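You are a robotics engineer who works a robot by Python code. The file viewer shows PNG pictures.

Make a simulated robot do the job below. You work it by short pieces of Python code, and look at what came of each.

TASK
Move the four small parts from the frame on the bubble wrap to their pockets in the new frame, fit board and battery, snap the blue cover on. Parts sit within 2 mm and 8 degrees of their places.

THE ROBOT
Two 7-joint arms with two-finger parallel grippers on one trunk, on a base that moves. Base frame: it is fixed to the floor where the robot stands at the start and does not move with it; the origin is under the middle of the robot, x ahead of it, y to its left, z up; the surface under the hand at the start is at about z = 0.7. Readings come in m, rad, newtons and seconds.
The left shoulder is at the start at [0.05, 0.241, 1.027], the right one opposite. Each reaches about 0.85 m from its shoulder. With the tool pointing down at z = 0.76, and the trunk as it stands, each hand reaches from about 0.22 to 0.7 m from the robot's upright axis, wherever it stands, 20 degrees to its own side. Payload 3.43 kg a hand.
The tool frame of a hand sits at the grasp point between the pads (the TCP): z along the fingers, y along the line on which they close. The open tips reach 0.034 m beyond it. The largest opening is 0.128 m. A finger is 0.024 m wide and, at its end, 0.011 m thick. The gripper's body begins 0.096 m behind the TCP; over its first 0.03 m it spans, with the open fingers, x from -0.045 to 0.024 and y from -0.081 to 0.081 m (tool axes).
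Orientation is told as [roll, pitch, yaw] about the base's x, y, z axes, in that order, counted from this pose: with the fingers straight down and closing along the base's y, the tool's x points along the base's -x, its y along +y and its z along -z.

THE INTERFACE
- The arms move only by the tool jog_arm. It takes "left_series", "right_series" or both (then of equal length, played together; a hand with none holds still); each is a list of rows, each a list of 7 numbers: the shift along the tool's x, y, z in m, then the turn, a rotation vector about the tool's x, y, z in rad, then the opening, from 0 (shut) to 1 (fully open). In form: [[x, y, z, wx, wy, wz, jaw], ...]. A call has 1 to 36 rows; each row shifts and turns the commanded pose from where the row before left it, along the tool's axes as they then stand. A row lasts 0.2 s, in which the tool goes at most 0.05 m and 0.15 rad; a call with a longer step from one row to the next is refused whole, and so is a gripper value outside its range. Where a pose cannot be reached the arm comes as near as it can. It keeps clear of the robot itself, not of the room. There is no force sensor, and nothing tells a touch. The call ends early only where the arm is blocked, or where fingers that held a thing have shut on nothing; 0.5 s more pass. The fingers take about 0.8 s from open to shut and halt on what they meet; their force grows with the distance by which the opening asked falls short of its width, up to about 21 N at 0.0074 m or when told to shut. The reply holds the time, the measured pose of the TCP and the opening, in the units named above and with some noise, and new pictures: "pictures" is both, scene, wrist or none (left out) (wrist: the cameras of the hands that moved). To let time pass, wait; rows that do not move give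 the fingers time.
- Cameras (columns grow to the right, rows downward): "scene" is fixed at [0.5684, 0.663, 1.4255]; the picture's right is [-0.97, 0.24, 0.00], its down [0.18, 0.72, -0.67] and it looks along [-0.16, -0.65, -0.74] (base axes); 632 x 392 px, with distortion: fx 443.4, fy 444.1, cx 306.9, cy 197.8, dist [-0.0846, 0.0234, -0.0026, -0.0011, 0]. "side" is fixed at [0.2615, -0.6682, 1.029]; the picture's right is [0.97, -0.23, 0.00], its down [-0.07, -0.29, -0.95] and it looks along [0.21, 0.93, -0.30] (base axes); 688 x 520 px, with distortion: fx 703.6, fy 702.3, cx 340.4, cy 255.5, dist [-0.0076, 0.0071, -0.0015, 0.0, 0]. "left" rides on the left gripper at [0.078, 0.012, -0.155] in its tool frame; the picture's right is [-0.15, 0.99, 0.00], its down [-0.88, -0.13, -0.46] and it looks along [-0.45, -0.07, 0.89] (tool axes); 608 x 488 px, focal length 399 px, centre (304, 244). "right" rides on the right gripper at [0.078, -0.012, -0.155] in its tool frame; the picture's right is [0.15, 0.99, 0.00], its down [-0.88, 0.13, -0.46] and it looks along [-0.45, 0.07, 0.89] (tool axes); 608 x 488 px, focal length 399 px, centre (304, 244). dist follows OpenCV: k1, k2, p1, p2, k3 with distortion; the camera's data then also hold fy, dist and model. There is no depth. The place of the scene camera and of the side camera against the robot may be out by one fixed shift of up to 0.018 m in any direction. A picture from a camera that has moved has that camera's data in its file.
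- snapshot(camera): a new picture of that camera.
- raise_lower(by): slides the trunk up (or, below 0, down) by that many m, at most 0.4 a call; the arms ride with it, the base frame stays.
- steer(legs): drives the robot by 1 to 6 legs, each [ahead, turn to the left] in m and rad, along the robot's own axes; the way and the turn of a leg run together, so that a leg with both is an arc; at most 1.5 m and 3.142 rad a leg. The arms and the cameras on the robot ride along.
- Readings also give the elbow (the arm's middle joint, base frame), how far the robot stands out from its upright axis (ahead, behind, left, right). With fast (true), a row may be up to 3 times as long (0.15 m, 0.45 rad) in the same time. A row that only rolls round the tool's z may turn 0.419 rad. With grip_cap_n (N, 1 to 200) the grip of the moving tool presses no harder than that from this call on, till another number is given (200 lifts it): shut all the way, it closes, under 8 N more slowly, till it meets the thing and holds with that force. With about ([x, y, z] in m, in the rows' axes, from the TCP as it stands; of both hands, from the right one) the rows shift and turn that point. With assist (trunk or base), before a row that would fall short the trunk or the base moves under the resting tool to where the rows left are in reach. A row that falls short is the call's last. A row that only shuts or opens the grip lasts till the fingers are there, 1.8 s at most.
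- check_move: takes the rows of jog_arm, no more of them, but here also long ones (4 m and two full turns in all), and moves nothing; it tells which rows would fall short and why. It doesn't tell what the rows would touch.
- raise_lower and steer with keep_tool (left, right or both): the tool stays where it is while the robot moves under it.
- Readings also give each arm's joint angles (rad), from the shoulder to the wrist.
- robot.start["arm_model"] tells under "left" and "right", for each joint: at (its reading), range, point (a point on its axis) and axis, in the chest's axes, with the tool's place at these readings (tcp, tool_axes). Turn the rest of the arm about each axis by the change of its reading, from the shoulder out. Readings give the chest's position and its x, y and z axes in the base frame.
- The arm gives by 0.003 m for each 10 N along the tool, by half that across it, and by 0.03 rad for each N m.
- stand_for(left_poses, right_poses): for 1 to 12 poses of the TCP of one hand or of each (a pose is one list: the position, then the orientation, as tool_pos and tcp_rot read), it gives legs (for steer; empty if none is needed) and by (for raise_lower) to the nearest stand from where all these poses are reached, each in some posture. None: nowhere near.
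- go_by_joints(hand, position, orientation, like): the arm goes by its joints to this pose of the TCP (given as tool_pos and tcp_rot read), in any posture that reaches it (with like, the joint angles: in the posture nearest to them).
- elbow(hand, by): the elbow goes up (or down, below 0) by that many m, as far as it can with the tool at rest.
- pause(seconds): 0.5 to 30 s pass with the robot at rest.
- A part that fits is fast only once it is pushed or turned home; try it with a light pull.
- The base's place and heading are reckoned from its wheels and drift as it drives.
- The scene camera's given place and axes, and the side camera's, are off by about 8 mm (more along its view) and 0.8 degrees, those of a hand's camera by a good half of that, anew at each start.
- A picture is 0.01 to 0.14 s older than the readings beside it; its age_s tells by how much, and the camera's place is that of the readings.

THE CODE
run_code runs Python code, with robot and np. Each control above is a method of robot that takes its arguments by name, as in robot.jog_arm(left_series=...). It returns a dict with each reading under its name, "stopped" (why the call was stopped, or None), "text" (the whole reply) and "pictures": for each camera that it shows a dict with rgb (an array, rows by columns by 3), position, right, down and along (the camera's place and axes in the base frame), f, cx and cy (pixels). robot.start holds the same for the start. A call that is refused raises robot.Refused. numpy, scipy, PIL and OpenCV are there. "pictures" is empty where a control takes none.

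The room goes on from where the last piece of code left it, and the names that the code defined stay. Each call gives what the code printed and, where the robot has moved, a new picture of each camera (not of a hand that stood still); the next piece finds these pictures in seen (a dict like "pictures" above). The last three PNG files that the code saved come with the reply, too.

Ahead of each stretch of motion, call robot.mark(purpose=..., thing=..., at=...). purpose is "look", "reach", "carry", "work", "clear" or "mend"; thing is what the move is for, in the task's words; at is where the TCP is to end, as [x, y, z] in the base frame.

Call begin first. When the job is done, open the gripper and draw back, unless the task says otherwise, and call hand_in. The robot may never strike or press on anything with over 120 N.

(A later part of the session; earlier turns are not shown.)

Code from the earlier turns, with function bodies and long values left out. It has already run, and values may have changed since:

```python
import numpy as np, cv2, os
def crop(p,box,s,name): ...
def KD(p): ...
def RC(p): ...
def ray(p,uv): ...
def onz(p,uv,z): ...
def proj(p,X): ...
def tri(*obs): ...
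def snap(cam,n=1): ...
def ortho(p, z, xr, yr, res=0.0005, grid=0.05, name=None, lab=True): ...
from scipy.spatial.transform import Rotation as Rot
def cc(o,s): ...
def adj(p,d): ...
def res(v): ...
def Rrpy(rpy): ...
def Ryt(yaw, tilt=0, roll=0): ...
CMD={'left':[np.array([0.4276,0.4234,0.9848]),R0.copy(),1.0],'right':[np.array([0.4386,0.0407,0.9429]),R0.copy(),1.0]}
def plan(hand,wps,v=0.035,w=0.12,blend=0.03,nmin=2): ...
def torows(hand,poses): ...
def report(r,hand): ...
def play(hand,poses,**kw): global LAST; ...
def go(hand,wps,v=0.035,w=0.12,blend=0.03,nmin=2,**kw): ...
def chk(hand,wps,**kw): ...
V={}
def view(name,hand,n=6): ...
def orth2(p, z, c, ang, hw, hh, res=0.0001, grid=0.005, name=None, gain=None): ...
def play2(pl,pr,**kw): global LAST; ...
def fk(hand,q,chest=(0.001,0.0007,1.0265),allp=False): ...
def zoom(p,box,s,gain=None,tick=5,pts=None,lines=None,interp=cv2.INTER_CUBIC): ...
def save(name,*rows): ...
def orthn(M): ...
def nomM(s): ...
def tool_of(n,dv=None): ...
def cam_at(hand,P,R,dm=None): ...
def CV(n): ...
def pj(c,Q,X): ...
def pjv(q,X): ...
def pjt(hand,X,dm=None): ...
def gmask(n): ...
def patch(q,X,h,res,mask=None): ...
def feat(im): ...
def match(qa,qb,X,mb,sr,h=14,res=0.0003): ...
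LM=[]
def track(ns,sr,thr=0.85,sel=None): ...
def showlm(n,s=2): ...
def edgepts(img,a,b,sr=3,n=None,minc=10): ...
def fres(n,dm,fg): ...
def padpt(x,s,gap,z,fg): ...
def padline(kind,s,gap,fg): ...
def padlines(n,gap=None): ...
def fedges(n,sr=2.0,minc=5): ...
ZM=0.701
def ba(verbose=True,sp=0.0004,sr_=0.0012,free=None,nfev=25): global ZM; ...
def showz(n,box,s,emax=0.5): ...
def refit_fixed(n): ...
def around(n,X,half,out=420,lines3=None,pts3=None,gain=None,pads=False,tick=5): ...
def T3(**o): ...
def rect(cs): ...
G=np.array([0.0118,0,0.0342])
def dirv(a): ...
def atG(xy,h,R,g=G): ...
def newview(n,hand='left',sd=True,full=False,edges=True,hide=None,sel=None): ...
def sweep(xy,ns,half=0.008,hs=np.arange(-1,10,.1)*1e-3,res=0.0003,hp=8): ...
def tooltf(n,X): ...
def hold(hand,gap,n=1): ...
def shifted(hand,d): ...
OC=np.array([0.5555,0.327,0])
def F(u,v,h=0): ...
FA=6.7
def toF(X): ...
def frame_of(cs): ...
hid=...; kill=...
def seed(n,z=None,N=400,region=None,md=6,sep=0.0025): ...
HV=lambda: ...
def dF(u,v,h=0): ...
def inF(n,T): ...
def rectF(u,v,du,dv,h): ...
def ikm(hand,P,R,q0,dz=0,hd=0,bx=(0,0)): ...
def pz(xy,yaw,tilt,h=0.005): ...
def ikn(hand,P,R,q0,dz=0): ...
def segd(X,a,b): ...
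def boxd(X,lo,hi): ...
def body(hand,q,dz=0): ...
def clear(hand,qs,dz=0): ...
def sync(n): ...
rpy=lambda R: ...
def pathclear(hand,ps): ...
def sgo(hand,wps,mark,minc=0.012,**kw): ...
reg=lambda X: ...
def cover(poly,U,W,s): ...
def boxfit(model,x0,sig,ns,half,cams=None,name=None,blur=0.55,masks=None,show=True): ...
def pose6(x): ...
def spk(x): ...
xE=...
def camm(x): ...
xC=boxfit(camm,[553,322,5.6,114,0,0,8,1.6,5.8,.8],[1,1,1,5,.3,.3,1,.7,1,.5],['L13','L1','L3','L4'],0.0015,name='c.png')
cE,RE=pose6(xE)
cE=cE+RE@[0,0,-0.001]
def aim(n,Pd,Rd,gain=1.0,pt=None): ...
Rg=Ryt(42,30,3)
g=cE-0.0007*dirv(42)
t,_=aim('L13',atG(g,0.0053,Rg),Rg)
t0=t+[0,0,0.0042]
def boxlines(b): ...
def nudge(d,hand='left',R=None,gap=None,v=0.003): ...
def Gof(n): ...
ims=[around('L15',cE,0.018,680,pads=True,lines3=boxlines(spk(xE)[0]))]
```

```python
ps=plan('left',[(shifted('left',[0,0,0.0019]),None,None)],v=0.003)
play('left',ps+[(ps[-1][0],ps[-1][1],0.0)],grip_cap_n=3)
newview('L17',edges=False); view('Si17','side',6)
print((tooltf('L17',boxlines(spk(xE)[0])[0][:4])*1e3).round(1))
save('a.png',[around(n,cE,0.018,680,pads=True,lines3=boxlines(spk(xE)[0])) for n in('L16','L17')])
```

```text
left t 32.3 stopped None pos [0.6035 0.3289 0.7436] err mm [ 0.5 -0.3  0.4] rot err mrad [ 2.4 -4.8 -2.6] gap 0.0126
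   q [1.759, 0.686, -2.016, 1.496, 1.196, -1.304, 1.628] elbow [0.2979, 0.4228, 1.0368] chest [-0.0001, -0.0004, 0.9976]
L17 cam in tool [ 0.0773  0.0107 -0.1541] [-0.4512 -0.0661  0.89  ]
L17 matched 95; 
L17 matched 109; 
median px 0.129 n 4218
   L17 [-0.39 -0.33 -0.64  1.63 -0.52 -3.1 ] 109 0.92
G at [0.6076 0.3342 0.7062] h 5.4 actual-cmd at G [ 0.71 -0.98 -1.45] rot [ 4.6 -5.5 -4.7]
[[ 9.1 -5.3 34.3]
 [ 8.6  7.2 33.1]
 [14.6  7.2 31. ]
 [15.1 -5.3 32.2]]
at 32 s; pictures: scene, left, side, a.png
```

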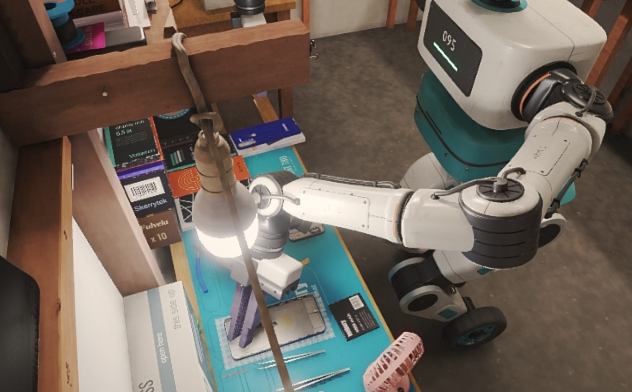

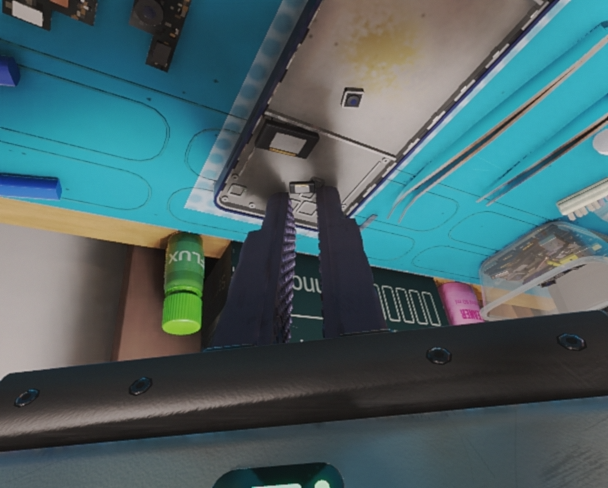

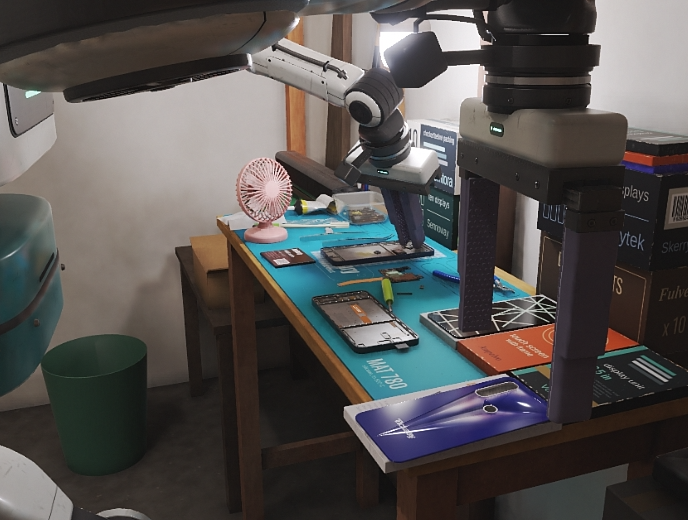

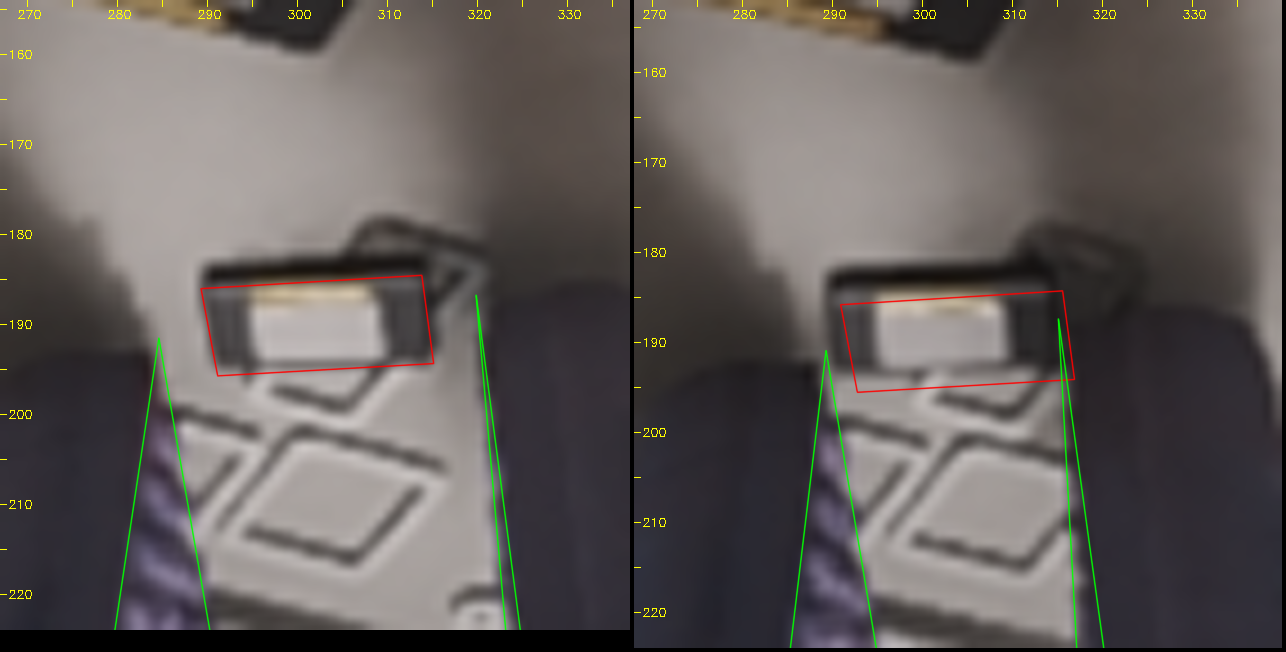

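```python
def inold(X):
    d=np.array([X[0],X[1],0])-OC; return abs(d@dirv(4.6))<0.088 and abs(d@dirv(94.6))<0.043
for l in LM:
    if inold(l['X']): l['dead']=True; l['obs'].pop('L17',None)
ba(free=['L17'])
robot.mark(purpose='carry',thing='small part (earpiece) to its pocket in the new frame',at=atG(F(-70.7,0.3),0.006,Ryt(-83,20)).tolist())
go('left',[(shifted('left',np.array([0,0,0.007])-0.002*dirv(42)),None,None)],v=0.004)
newview('L18',edges=False,hide=hid([[.008,-.007,.035],[.016,.007,.033]]))
save('a.png',[zoom(V[n],(275,165,330,215),12) for n in('L17','L18')])
```

```text
median px 0.12 n 4161
   L17 [-1.16 -0.14 -0.04 -0.27  0.49 -1.33] 53 0.18
left t 33.4 stopped None pos [0.6017 0.329  0.7507] err mm [0.2 1.1 0.5] rot err mrad [ 3.1 -2.9 -2.6] gap 0.0125
   q [1.77, 0.689, -2.009, 1.508, 1.201, -1.319, 1.627] elbow [0.298, 0.4257, 1.0382] chest [0.0001, -0.0003, 0.9976]
L18 cam in tool [ 0.0782  0.0107 -0.1541] [-0.451  -0.0661  0.89  ]
L18 matched 46; 
L18 matched 58; 
median px 0.122 n 4222
   L18 [-0.53 -0.59 -0.44 -0.12 -0.43 -0.21] 58 0.2
G at [0.6049 0.3335 0.713 ] h 12.2 actual-cmd at G [-0.52 -0.36 -1.65] rot [ 3.8 -3.1 -2.1]
at 33 s; pictures: scene, left, side, a.png
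```

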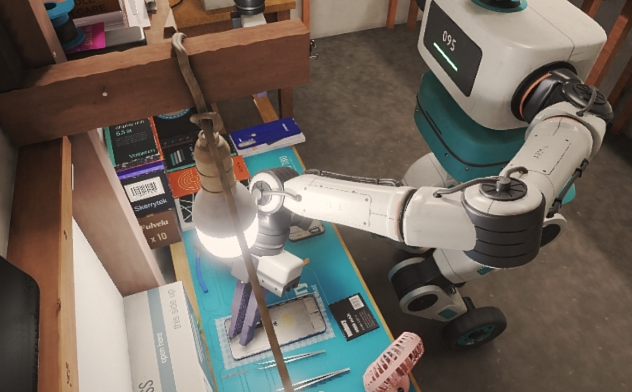

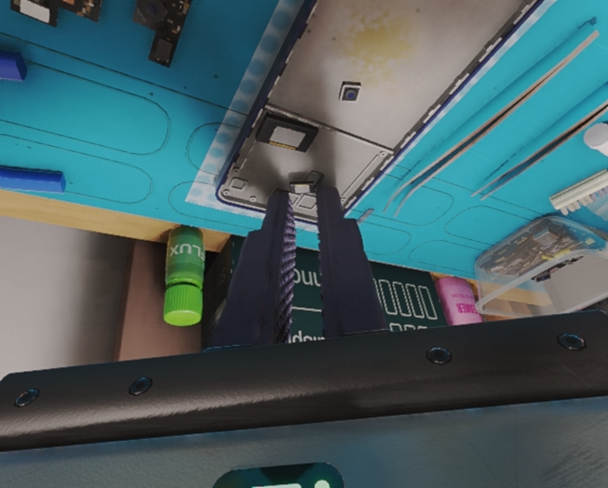

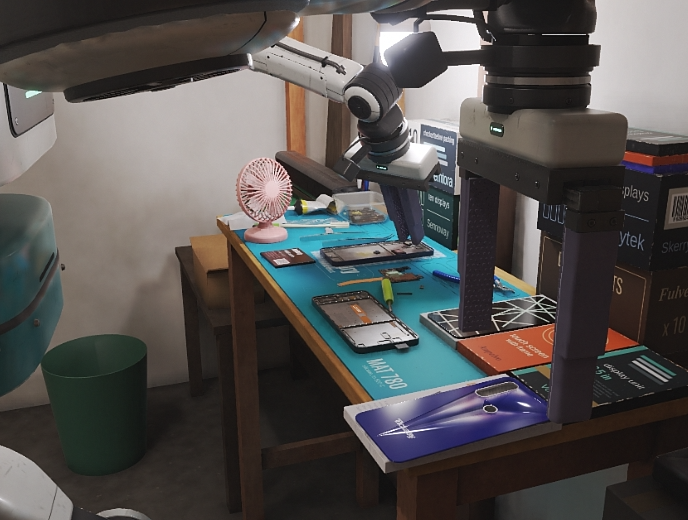

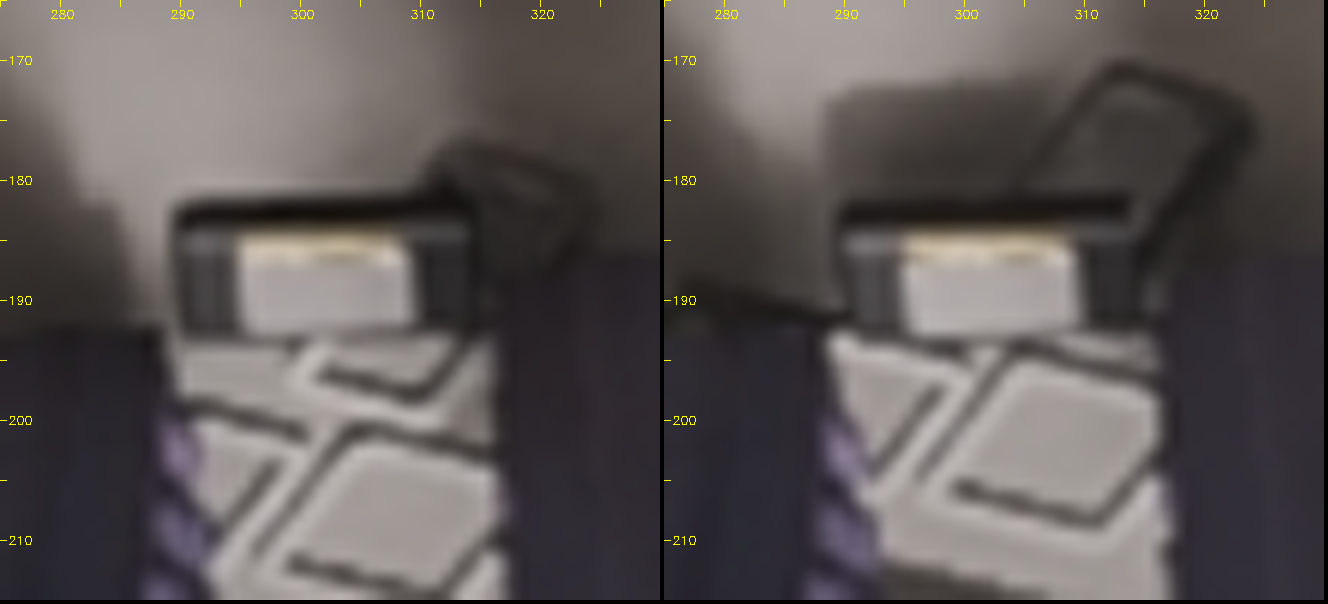

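```python
def toolcam(n):
    p=V[n]; c,Q=cam_at(p['hand'],np.zeros(3),np.eye(3)); q=dict(p); q['position']=c; q['right'],q['down'],q['along']=Q.T; return q
def inhand(boxes,nref,ns,half=0.0008,sig=(1,1,.3,2,2,2),name=None):
    """boxes in the world as at view nref -> boxes in the tool frame, refitted in views ns"""
    if nref: P,R=tool_of(nref); bt=[((c-P)@R,R.T@Q,h) for c,Q,h in boxes]
    else: bt=boxes
    c0=bt[0][0]
    def m(x):
        D=Rot.from_rotvec(np.radians(x[3:])).as_matrix(); return [(c0+D@(c-c0)+x[:3]*1e-3,D@Q,h) for c,Q,h in bt]
    x=boxfit(m,np.zeros(6),sig,ns,half,cams={n:toolcam(n) for n in ns},name=name); return m(x)
EB=inhand(spk(xE),'L16',['L17','L18'],sig=(1,1,.3,1,1,1),name='b.png'); print((EB[0][0]*1e3).round(2))
def corners(b): c,R,h=b; return c+(np.array([[a,b_,d] for d in(1,-1) for a,b_ in((-1,-1),(1,-1),(1,1),(-1,1))])*h)@R.T
def Rz(a): return Rot.from_euler('z',a,degrees=True).as_matrix()
def place(b,X,yaw): Rd=Rz(yaw)@b[1].T; return np.array(X)-Rd@b[0],Rd
t,Rd=place(EB[0],F(-70.9,0.5,13),FA); print(np.degrees(rpy(Rd)))
sgo('left',[(atG((.555,.275),.035,CMD['left'][1]),None,None),(t+[0,0,0.02],Rd,None),(t,Rd,None)],None,w=0.14)
newview('L19',edges=False,hide=hid(corners(EB[0]))); view('Si19','side',6)
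def status(n,b):
    P,R=tool_of(n); B=R@b[1]; c=inF(n,corners(b)); print('centre',c.mean(0).round(2),'yaw err',round((np.degrees(np.arctan2(B[1,0],B[0,0]))-FA+45)%90-45,2),'bottom h',c[4:,2]); return c.mean(0)
status('L19',EB[0])
save('a.png',zoom(V['L19'],(215,115,395,255),7,lines=[pjt('left',corners(EB[0])[[0,1,2,3,0]])]))
```

```text
fit [0.86, -0.02, -0.19, -1.23, 1.93, 2.29] 
 sd [0.1, 0.03, 0.28, 0.63, 0.56, 0.42]
[12.77  0.14 34.56]
[ -8.46991011 -20.48621658 -77.81986534]
end q [ 1.6   0.42 -1.7   1.54  1.85 -1.15 -0.34] {'bulb': 0.036, 'socket': 0.076, 'beam': 0.138, 'fan': 0.109, 'boxes': 0.026, 'post': 0.071, 'bottle': 0.04}
21 every row is in reach
left t 38.0 stopped None pos [0.4745 0.0027 0.7505] err mm [-0.2 -1.2  0.1] rot err mrad [ 0.1 -2.7 -0.8] gap 0.0125
   q [1.611, 0.415, -1.719, 1.534, 1.862, -1.14, -0.342] elbow [0.3412, 0.3477, 1.0066] chest [0.0007, 0.0009, 0.9989]
L19 cam in tool [ 0.0794  0.0124 -0.1549] [-0.4501 -0.0658  0.8906]
L19 matched 146; 
L19 matched 153; 
median px 0.128 n 4383
   L19 [-0.09 -0.72  1.05 -0.11  0.42 -0.6 ] 153 0.1
G at [0.4701 0.003  0.7141] h 13.29 actual-cmd at G [ 0.21  0.96 -0.4 ] rot [ 1.  -2.   0.4]
centre [-69.97   0.82  12.6 ] yaw err 0.02 bottom h [11.39 11.42 11.42 11.39]
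at 38 s; pictures: scene, left, side, b.png, a.png
```

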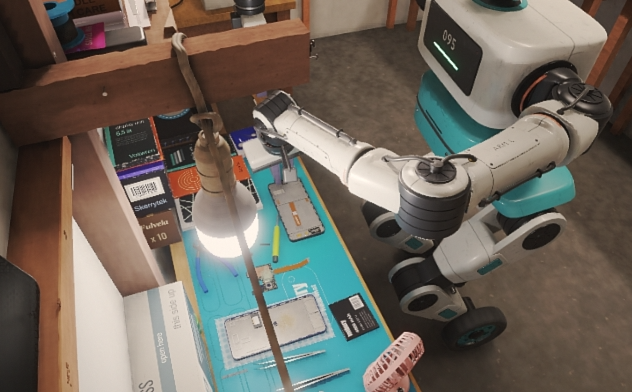

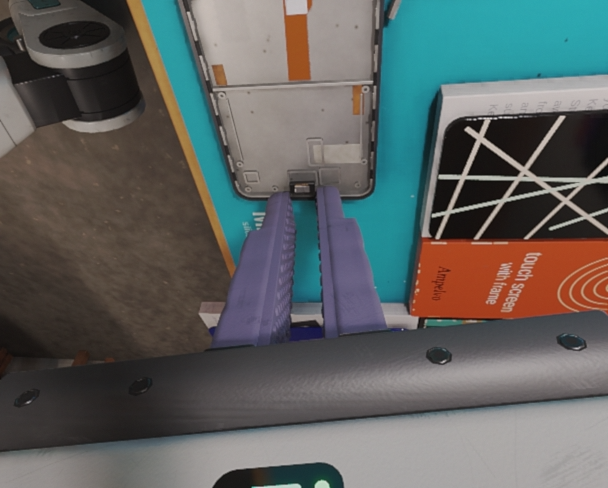

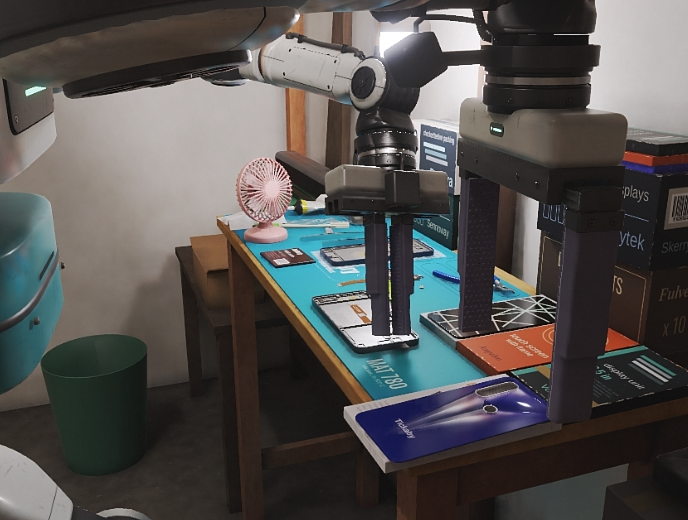

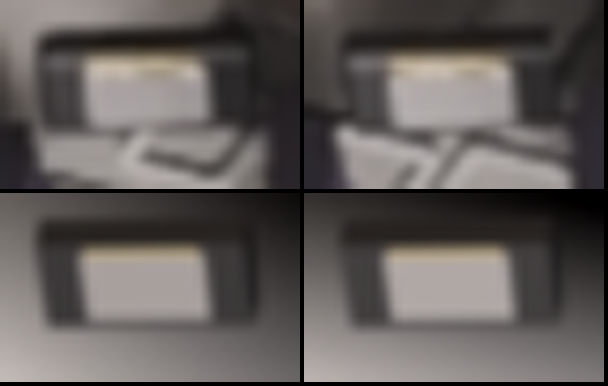

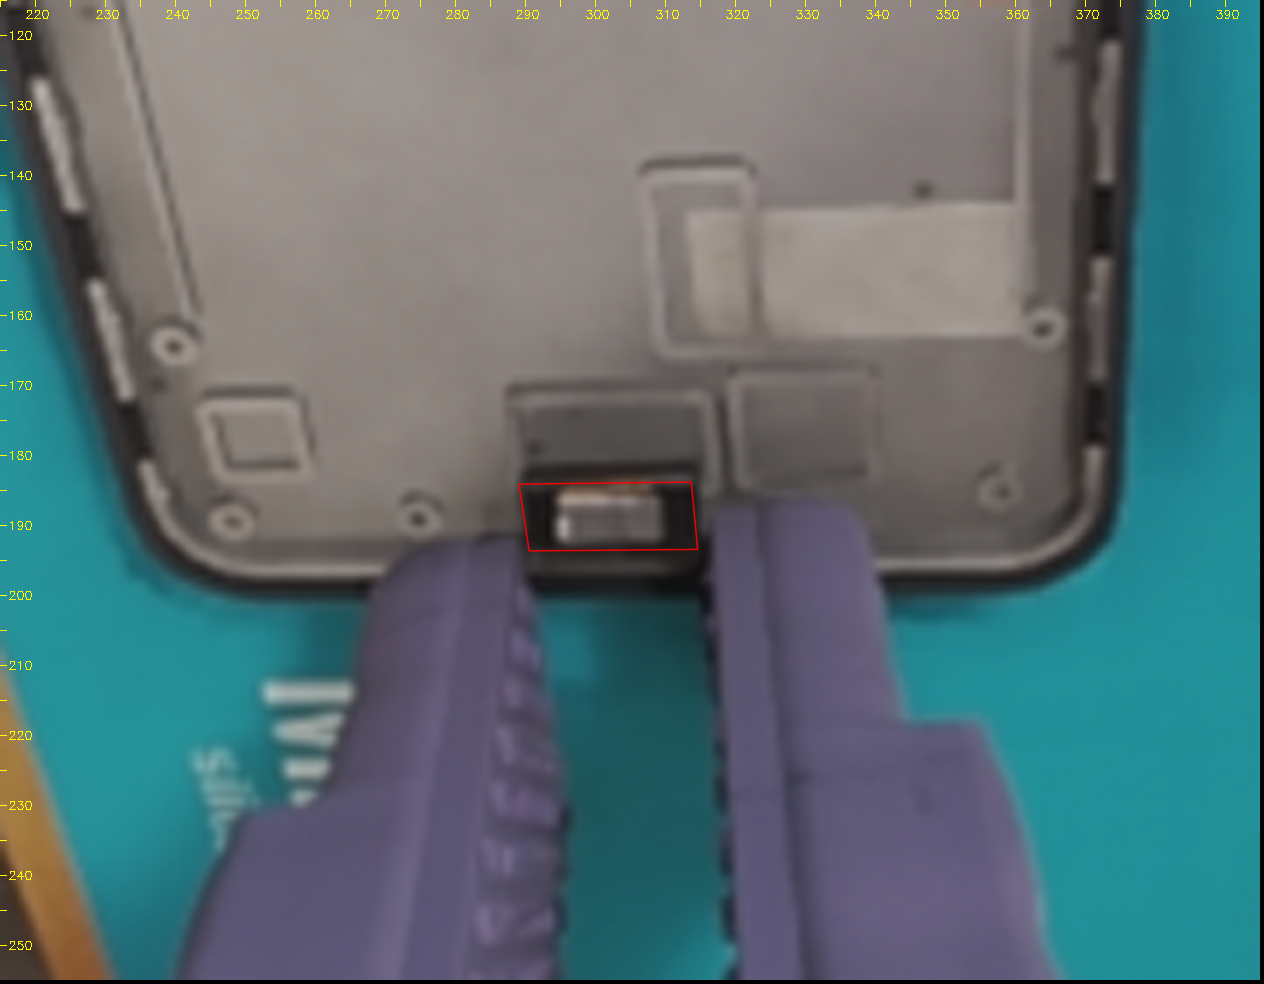

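```python
regN=lambda X:X[1]<0.17
print(seed('L19',region=regN)); track(['R0','R1','L5','L11','L12','L19'],6,0.8,lambda l:regN(l['X'])); ba(True)
status('L19',EB[0])
save('a.png',[orth2(CV(n),ZM+.004,F(-68,8),FA-90,0.02,0.012,0.00006,grid=0.002,gain=g) for n,g in(('L19',(50,170)),('R1',(90,190)))],[around('Si19',F(-70,0,10),0.025,600,lines3=[tool_of('L19')[0]+corners(EB[0])[[4,5,6,7,4]]@tool_of('L19')[1].T],gain=(0,200))])
save('b.png',showz('L19',(170,0,420,230),5))
```

```text
155
R0 matched 253; R1 matched 56; L5 matched 49; L11 matched 73; L12 matched 94; L19 matched 150; 
median px 0.127 n 4443
left [ 1.8   0.46 -6.57  6.51  5.3  -3.43] sd [0.13 0.08 0.28 0.36 0.67 0.51]
right [ 2.1   2.89 -3.89  8.82 -5.23 -7.68] sd [0.15 0.16 0.32 0.58 0.96 0.74]
pad [11.79 34.11  0.42 -0.91 -0.09] [0.07 0.32 0.03 1.19 0.64] mat 0.70119 0.31
   L12 [ 0.27  0.16 -0.2  -0.26 -0.58  1.94] 357 0.15
   L13 [ 0.41  0.34 -0.57  0.3   1.08 -1.28] 169 0.22
   L14 [ 0.49 -0.32 -1.01  0.78  0.57 -1.04] 116 0.22
   L15 [-0.9   0.32  0.37 -0.26 -0.47 -0.48] 115 0.14
   L16 [-1.01  0.35  0.4  -0.15 -0.14 -0.23] 115 0.19
   L17 [-0.75 -0.02  0.   -0.09  0.53 -1.02] 53 0.17
   L18 [-0.12 -0.47 -0.4  -0.04 -0.51  0.09] 58 0.2
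   L19 [-0.07 -0.89  0.92 -0.17  0.37 -0.51] 160 0.11
centre [-70.15   0.83  12.12] yaw err 0.03 bottom h [10.91 10.94 10.94 10.92]
at 38 s; pictures: a.png, b.png
```

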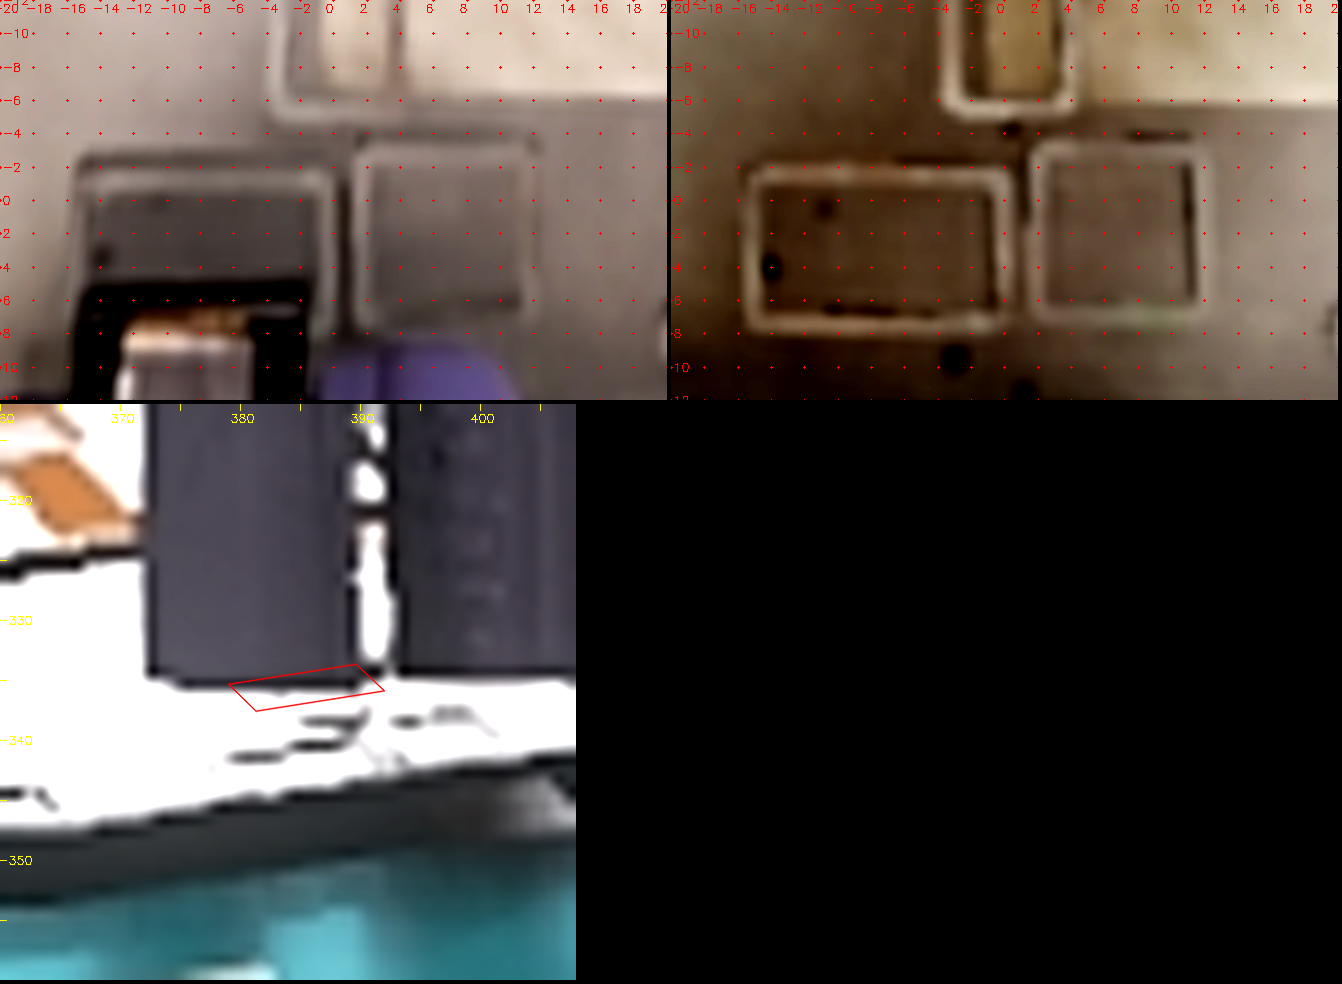

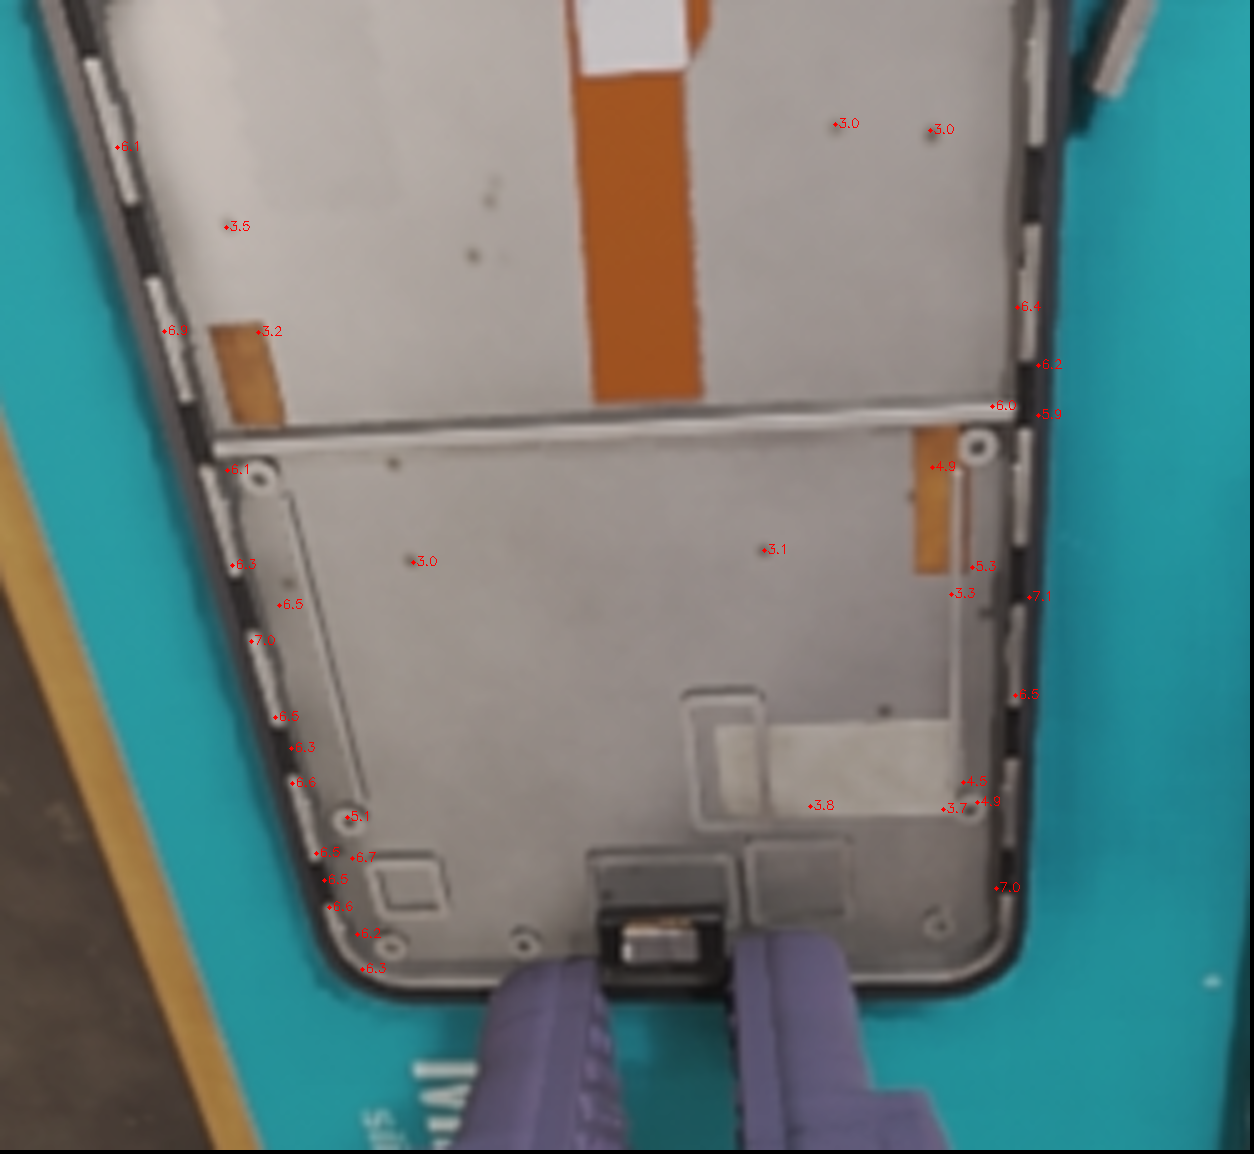

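```python
refit_fixed('Si0'); refit_fixed('Sc0')
EB=inhand([(c+[0,0.0001,-0.0004],R,h) for c,R,h in EB],None,['L17','L18','L19'],sig=(1,1,.15,.5,.5,1))
def repose(n,b,X,dR=np.eye(3),gain=1.0):
    """turn the commanded pose by dR about the held box's centre and move that centre, as seen in n, to X"""
    h=V[n]['hand']; P,R=tool_of(n); d=np.array(X)-(P+R@b[0]); cp,cR,_=CMD[h]; c=cp+cR@b[0]+gain*d; Rn=dR@cR; return c-Rn@b[0],Rn
def Rax(ax,deg): return Rot.from_rotvec(np.array(ax)*np.radians(deg)).as_matrix()
t,Rn=repose('L19',EB[0],F(-71.05,0.4,5.6),Rax(dirv(FA-90),6)); print(np.degrees(rpy(Rn)))
go('left',[(t+[0,0,0.003],Rn,None),(t,Rn,None)],v=0.002,w=0.04,blend=0.001)
newview('L20',edges=False,hide=hid(corners(EB[0]))); c=status('L20',EB[0])
def pic(n,b,u,v,du,dv,half=0.022):
    P,R=tool_of(n); hh=inF(n,corners(b))[:4,2].mean()
    return around(n,P+R@b[0],half,680,lines3=[rectF(u,v,du,dv,hh),(P+corners(b)[[0,1,2,3,0]]@R.T,(0,255,0))])
def tipsF(n,gap=None):
    g=(V[n]['gap'] if gap is None else gap)/2; return inF(n,[[x,s*y,.0343] for x in(.012,-.012) for s in(-1,1) for y in(g,g+.011)])
print(tipsF('L20'))
save('a.png',[pic('L20',EB[0],-71.05,0.4,8,14),around('L20',F(-71,0,6),0.022,680)])
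```

```text
side 245 [ 0.0047 -0.0019 -0.0069  0.0042  0.0057  0.0001] 0.10887299953196816
scene 237 [ 0.011   0.0075 -0.0096  0.0024  0.0024  0.0123] 0.11042732442842862
fit [-0.05, -0.09, -0.08, -0.05, 0.33, -0.52] 
 sd [0.05, 0.02, 0.14, 0.4, 0.38, 0.34]
[ -2.07331662 -20.94158853 -80.08442797]
left t 39.8 stopped None pos [0.4701 0.0018 0.7453] err mm [-0.4 -0.5  1.6] rot err mrad [1.2 1.9 1.1] gap 0.0125
   q [1.658, 0.436, -1.78, 1.649, 1.763, -1.044, -0.248] elbow [0.3376, 0.3538, 1.0184] chest [0.0009, 0.0007, 0.9959]
L20 cam in tool [ 0.0783  0.0118 -0.1544] [-0.452  -0.0675  0.8894]
L20 matched 241; 
L20 matched 242; 
median px 0.123 n 4770
   L20 [ 0.53  0.19 -0.5   0.46  0.61  0.49] 242 0.07
G at [0.4694 0.0019 0.7075] h 6.29 actual-cmd at G [-0.13  0.93 -0.06] rot [0.1 3.2 1.9]
centre [-70.87   0.05   6.07] yaw err 0.57 bottom h [4.24 5.48 5.52 4.28]
[[-71.91  -6.31   6.36]
 [-72.4  -17.29   6.76]
 [-71.35   6.17   5.89]
 [-70.85  17.15   5.49]
 [-94.29  -4.98  14.92]
 [-94.79 -15.96  15.32]
 [-93.73   7.5   14.46]
 [-93.23  18.48  14.05]]
at 40 s; pictures: scene, left, side, a.png
```

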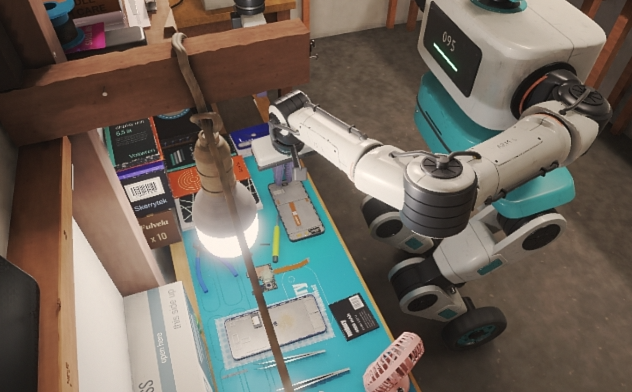

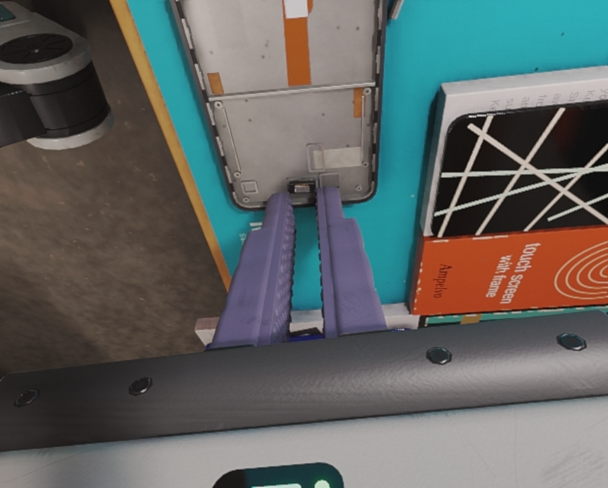

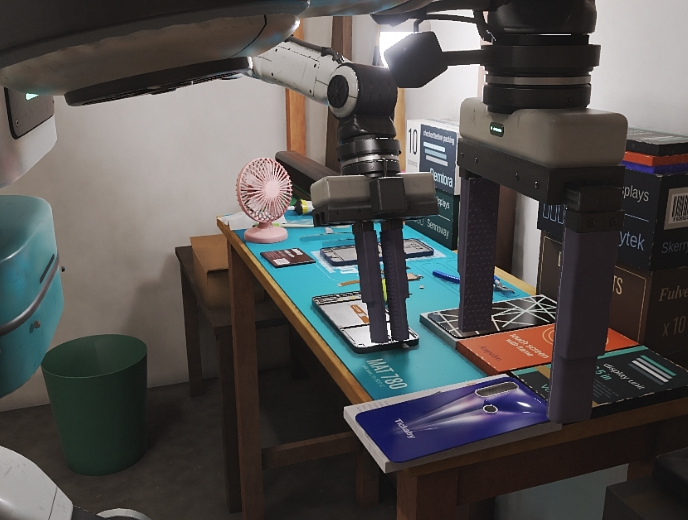

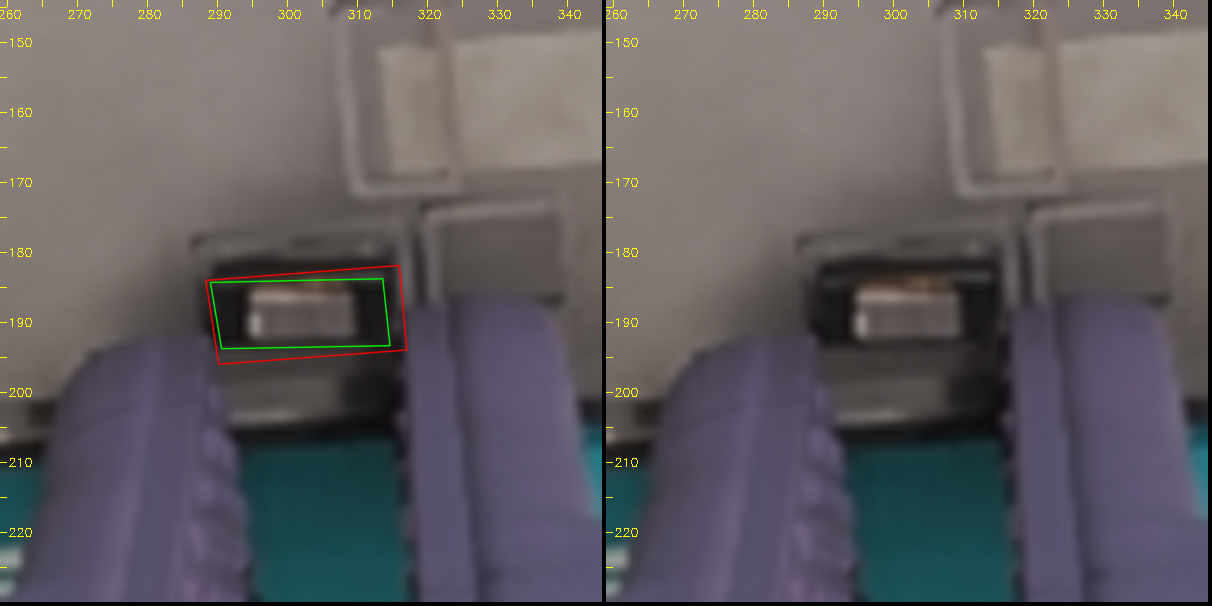

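```python
robot.mark(purpose='clear',thing='small part (earpiece)',at=CMD['left'][0].tolist())
play('left',hold('left',0.019))
kill(F(-71,0.4),0.012)
newview('L21',edges=False); view('Si21','side',6)
def Fx(u,v,h): X=F(u,v); return [X[0]*1e3,X[1]*1e3,h]
x=boxfit(spk,np.r_[Fx(-71.05,.4,5.3),FA,0,0,xE[6:]],[1,1,.3,4,2,2]+[.01]*8,['L21'],0.0004,name='b.png'); print(toF(pose6(x)[0]))
save('a.png',[around('L21',F(-71,0,6),0.022,680,lines3=[rectF(-71.05,.4,6.3,12.5,5.3)]),around('L21',F(-71,0,6),0.022,680,gain=(0,150))])
```

```text
left t 40.6 stopped None pos [0.4702 0.0018 0.7452] err mm [-0.3 -0.5  1.5] rot err mrad [1.2 1.9 3.1] gap 0.0185
   q [1.658, 0.436, -1.78, 1.649, 1.763, -1.045, -0.248] elbow [0.3376, 0.3538, 1.0184] chest [0.0009, 0.0007, 0.9959]
L21 cam in tool [ 0.0782  0.0119 -0.1544] [-0.4518 -0.0691  0.8895]
L21 matched 242; 
L21 matched 245; 
median px 0.121 n 5019
   L21 [ 0.67  0.27 -0.27  0.02  0.79  0.28] 245 0.06
G at [0.4695 0.0018 0.7076] h 6.42 actual-cmd at G [-0.03  0.9   0.07] rot [-0.3  3.5  1.7]
fit [469.62, 2.64, 5.44, 8.5, 2.35, 5.18, 12.57, 6.36, 2.39, 7.52, 5.14, 0.17, 0.68, 2.68] 
 sd [0.05, 0.23, 0.28, 0.71, 0.78, 1.13, 0.01, 0.01, 0.01, 0.01, 0.01, 0.01, 0.01, 0.01]
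[[-71.04   0.29   5.44]]
at 41 s; pictures: scene, left, side, b.png, a.png
```

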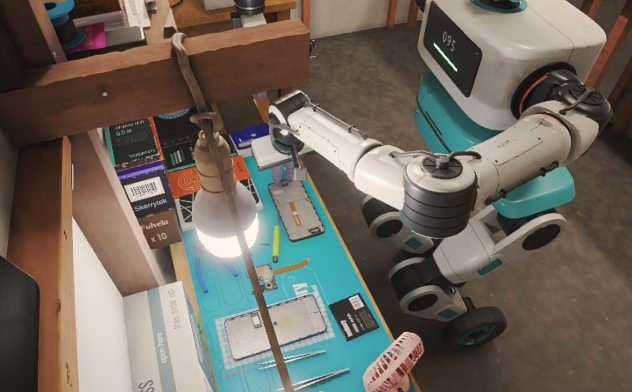

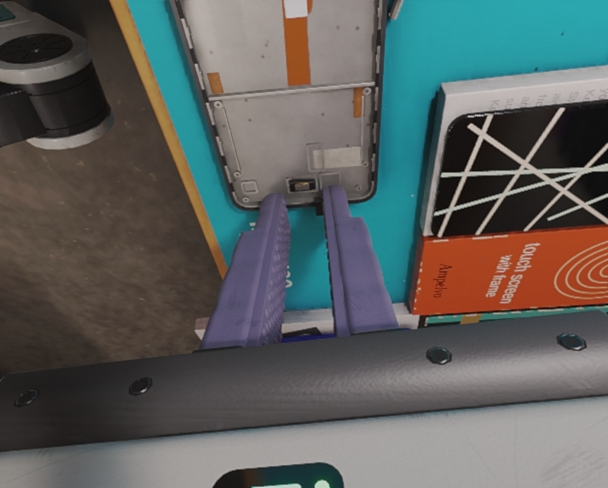

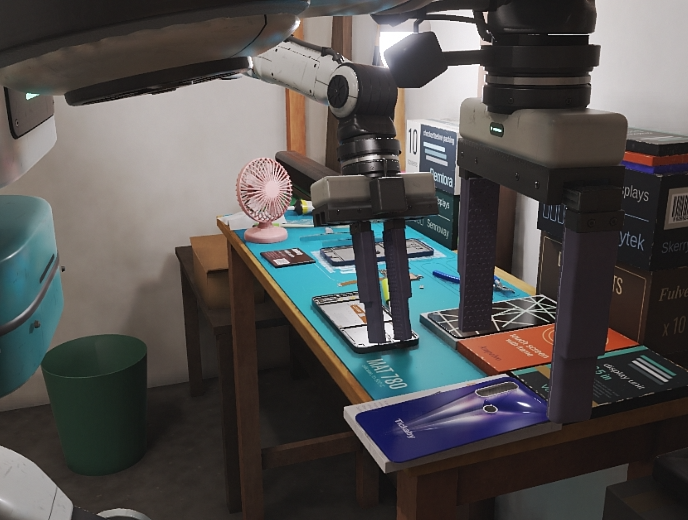

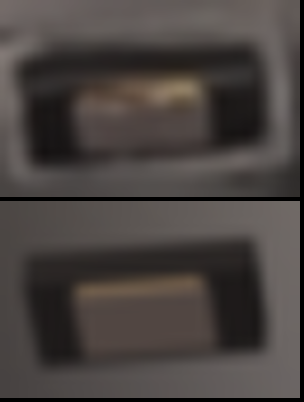

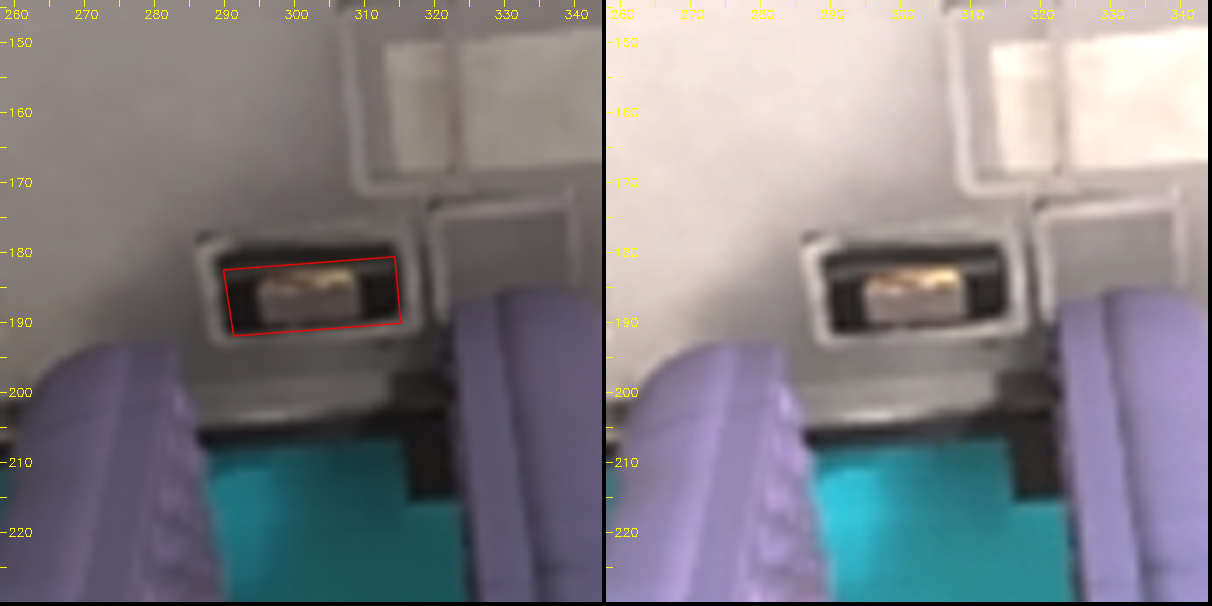

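```python
for n in('L4','L16','L11'): print(n,((Gof(n)[2]-ZM)*1e3).round(2),tipsF(n)[:4,2])
print('floor',sweep((0.528,0.322),['L1','L0','R0','L3','L13'],0.008))
xC=boxfit(camm,xC,[1,1,1,5,.1,.1,1,.7,1,.5],['L13','L1','L3','L4'],0.0015)
xC2=boxfit(camm,xC+np.r_[-1.2,1,0,0,0,0,0,0,0,0],[1,1,.02,3,.1,.1,.02,.02,.02,.02],['L17','L18'],0.0015)
cC=pose6(xC2)[0]; yw=xC2[3]-90; Rg=Ryt(yw,21); g=cC-0.0022*dirv(yw)
robot.mark(purpose='reach',thing='small part (front camera)',at=atG(g,.005,Rg).tolist())
sgo('left',[(shifted('left',[0,0,0.028]),None,None),(atG(g-0.012*dirv(50),.028,Rg),Rg,0.016),(atG(g,.012,Rg),Rg,0.016)],None,w=0.14)
newview('L22',edges=False)
xC3=boxfit(camm,xC2,[1,1,.3,3,.1,.1,.02,.02,.02,.02],['L17','L18','L22'],0.001,name='b.png')
save('a.png',around('L22',cC,0.035,1000,pads=True,lines3=boxlines(camm(xC3)[0])))
```

```text
L4 4.61 [4.47 4.46 4.5  4.52]
L16 5.8 [5.16 4.58 6.07 6.64]
L11 7.64 [8.24 8.72 6.75 6.26]
floor [('L0', np.float64(4.3), np.float64(0.94)), ('R0', np.float64(4.2), np.float64(0.89)), ('L3', np.float64(4.3), np.float64(0.99)), ('L13', np.float64(4.3), np.float64(0.73))]
fit [553.24, 321.83, 5.89, 114.89, -0.18, 0.13, 7.68, 2.56, 6.22, 0.58] 
 sd [0.04, 0.03, 0.07, 0.35, 0.1, 0.1, 0.06, 0.09, 0.06, 0.06]
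fit [552.21, 322.37, 5.87, 115.45, -0.22, 0.16, 7.68, 2.56, 6.19, 0.58] 
 sd [0.02, 0.02, 0.02, 0.31, 0.1, 0.1, 0.02, 0.02, 0.02, 0.02]
end q [ 1.82  0.91 -1.99  1.74  1.32 -1.22  1.33] {'bulb': 0.034, 'socket': 0.072, 'beam': 0.138, 'fan': 0.067, 'boxes': 0.077, 'post': 0.121, 'bottle': 0.09}
17 every row is in reach
left t 44.4 stopped None pos [0.5502 0.3211 0.7491] err mm [ 1.1  0.2 -0.2] rot err mrad [ 0.6  0.9 -1.8] gap 0.0149
   q [1.827, 0.906, -2.004, 1.726, 1.332, -1.213, 1.323] elbow [0.2468, 0.4744, 1.0408] chest [0.0001, 0.0007, 0.9972]
L22 cam in tool [ 0.0778  0.0118 -0.155 ] [-0.4486 -0.0675  0.8911]
L22 matched 145; 
L22 matched 156; 
median px 0.121 n 5178
   L22 [ 0.04 -0.41  0.51 -0.17 -0.59  0.46] 156 0.1
G at [0.5499 0.3207 0.7125] h 11.31 actual-cmd at G [-0.28 -0.78 -0.69] rot [-1.8  1.9 -0.6]
fit [552.84, 323.23, 4.47, 115.66, -0.24, 0.17, 7.69, 2.57, 6.18, 0.6] 
 sd [0.04, 0.04, 0.07, 0.29, 0.1, 0.1, 0.02, 0.02, 0.02, 0.02]
at 44 s; pictures: scene, left, side, b.png, a.png
```

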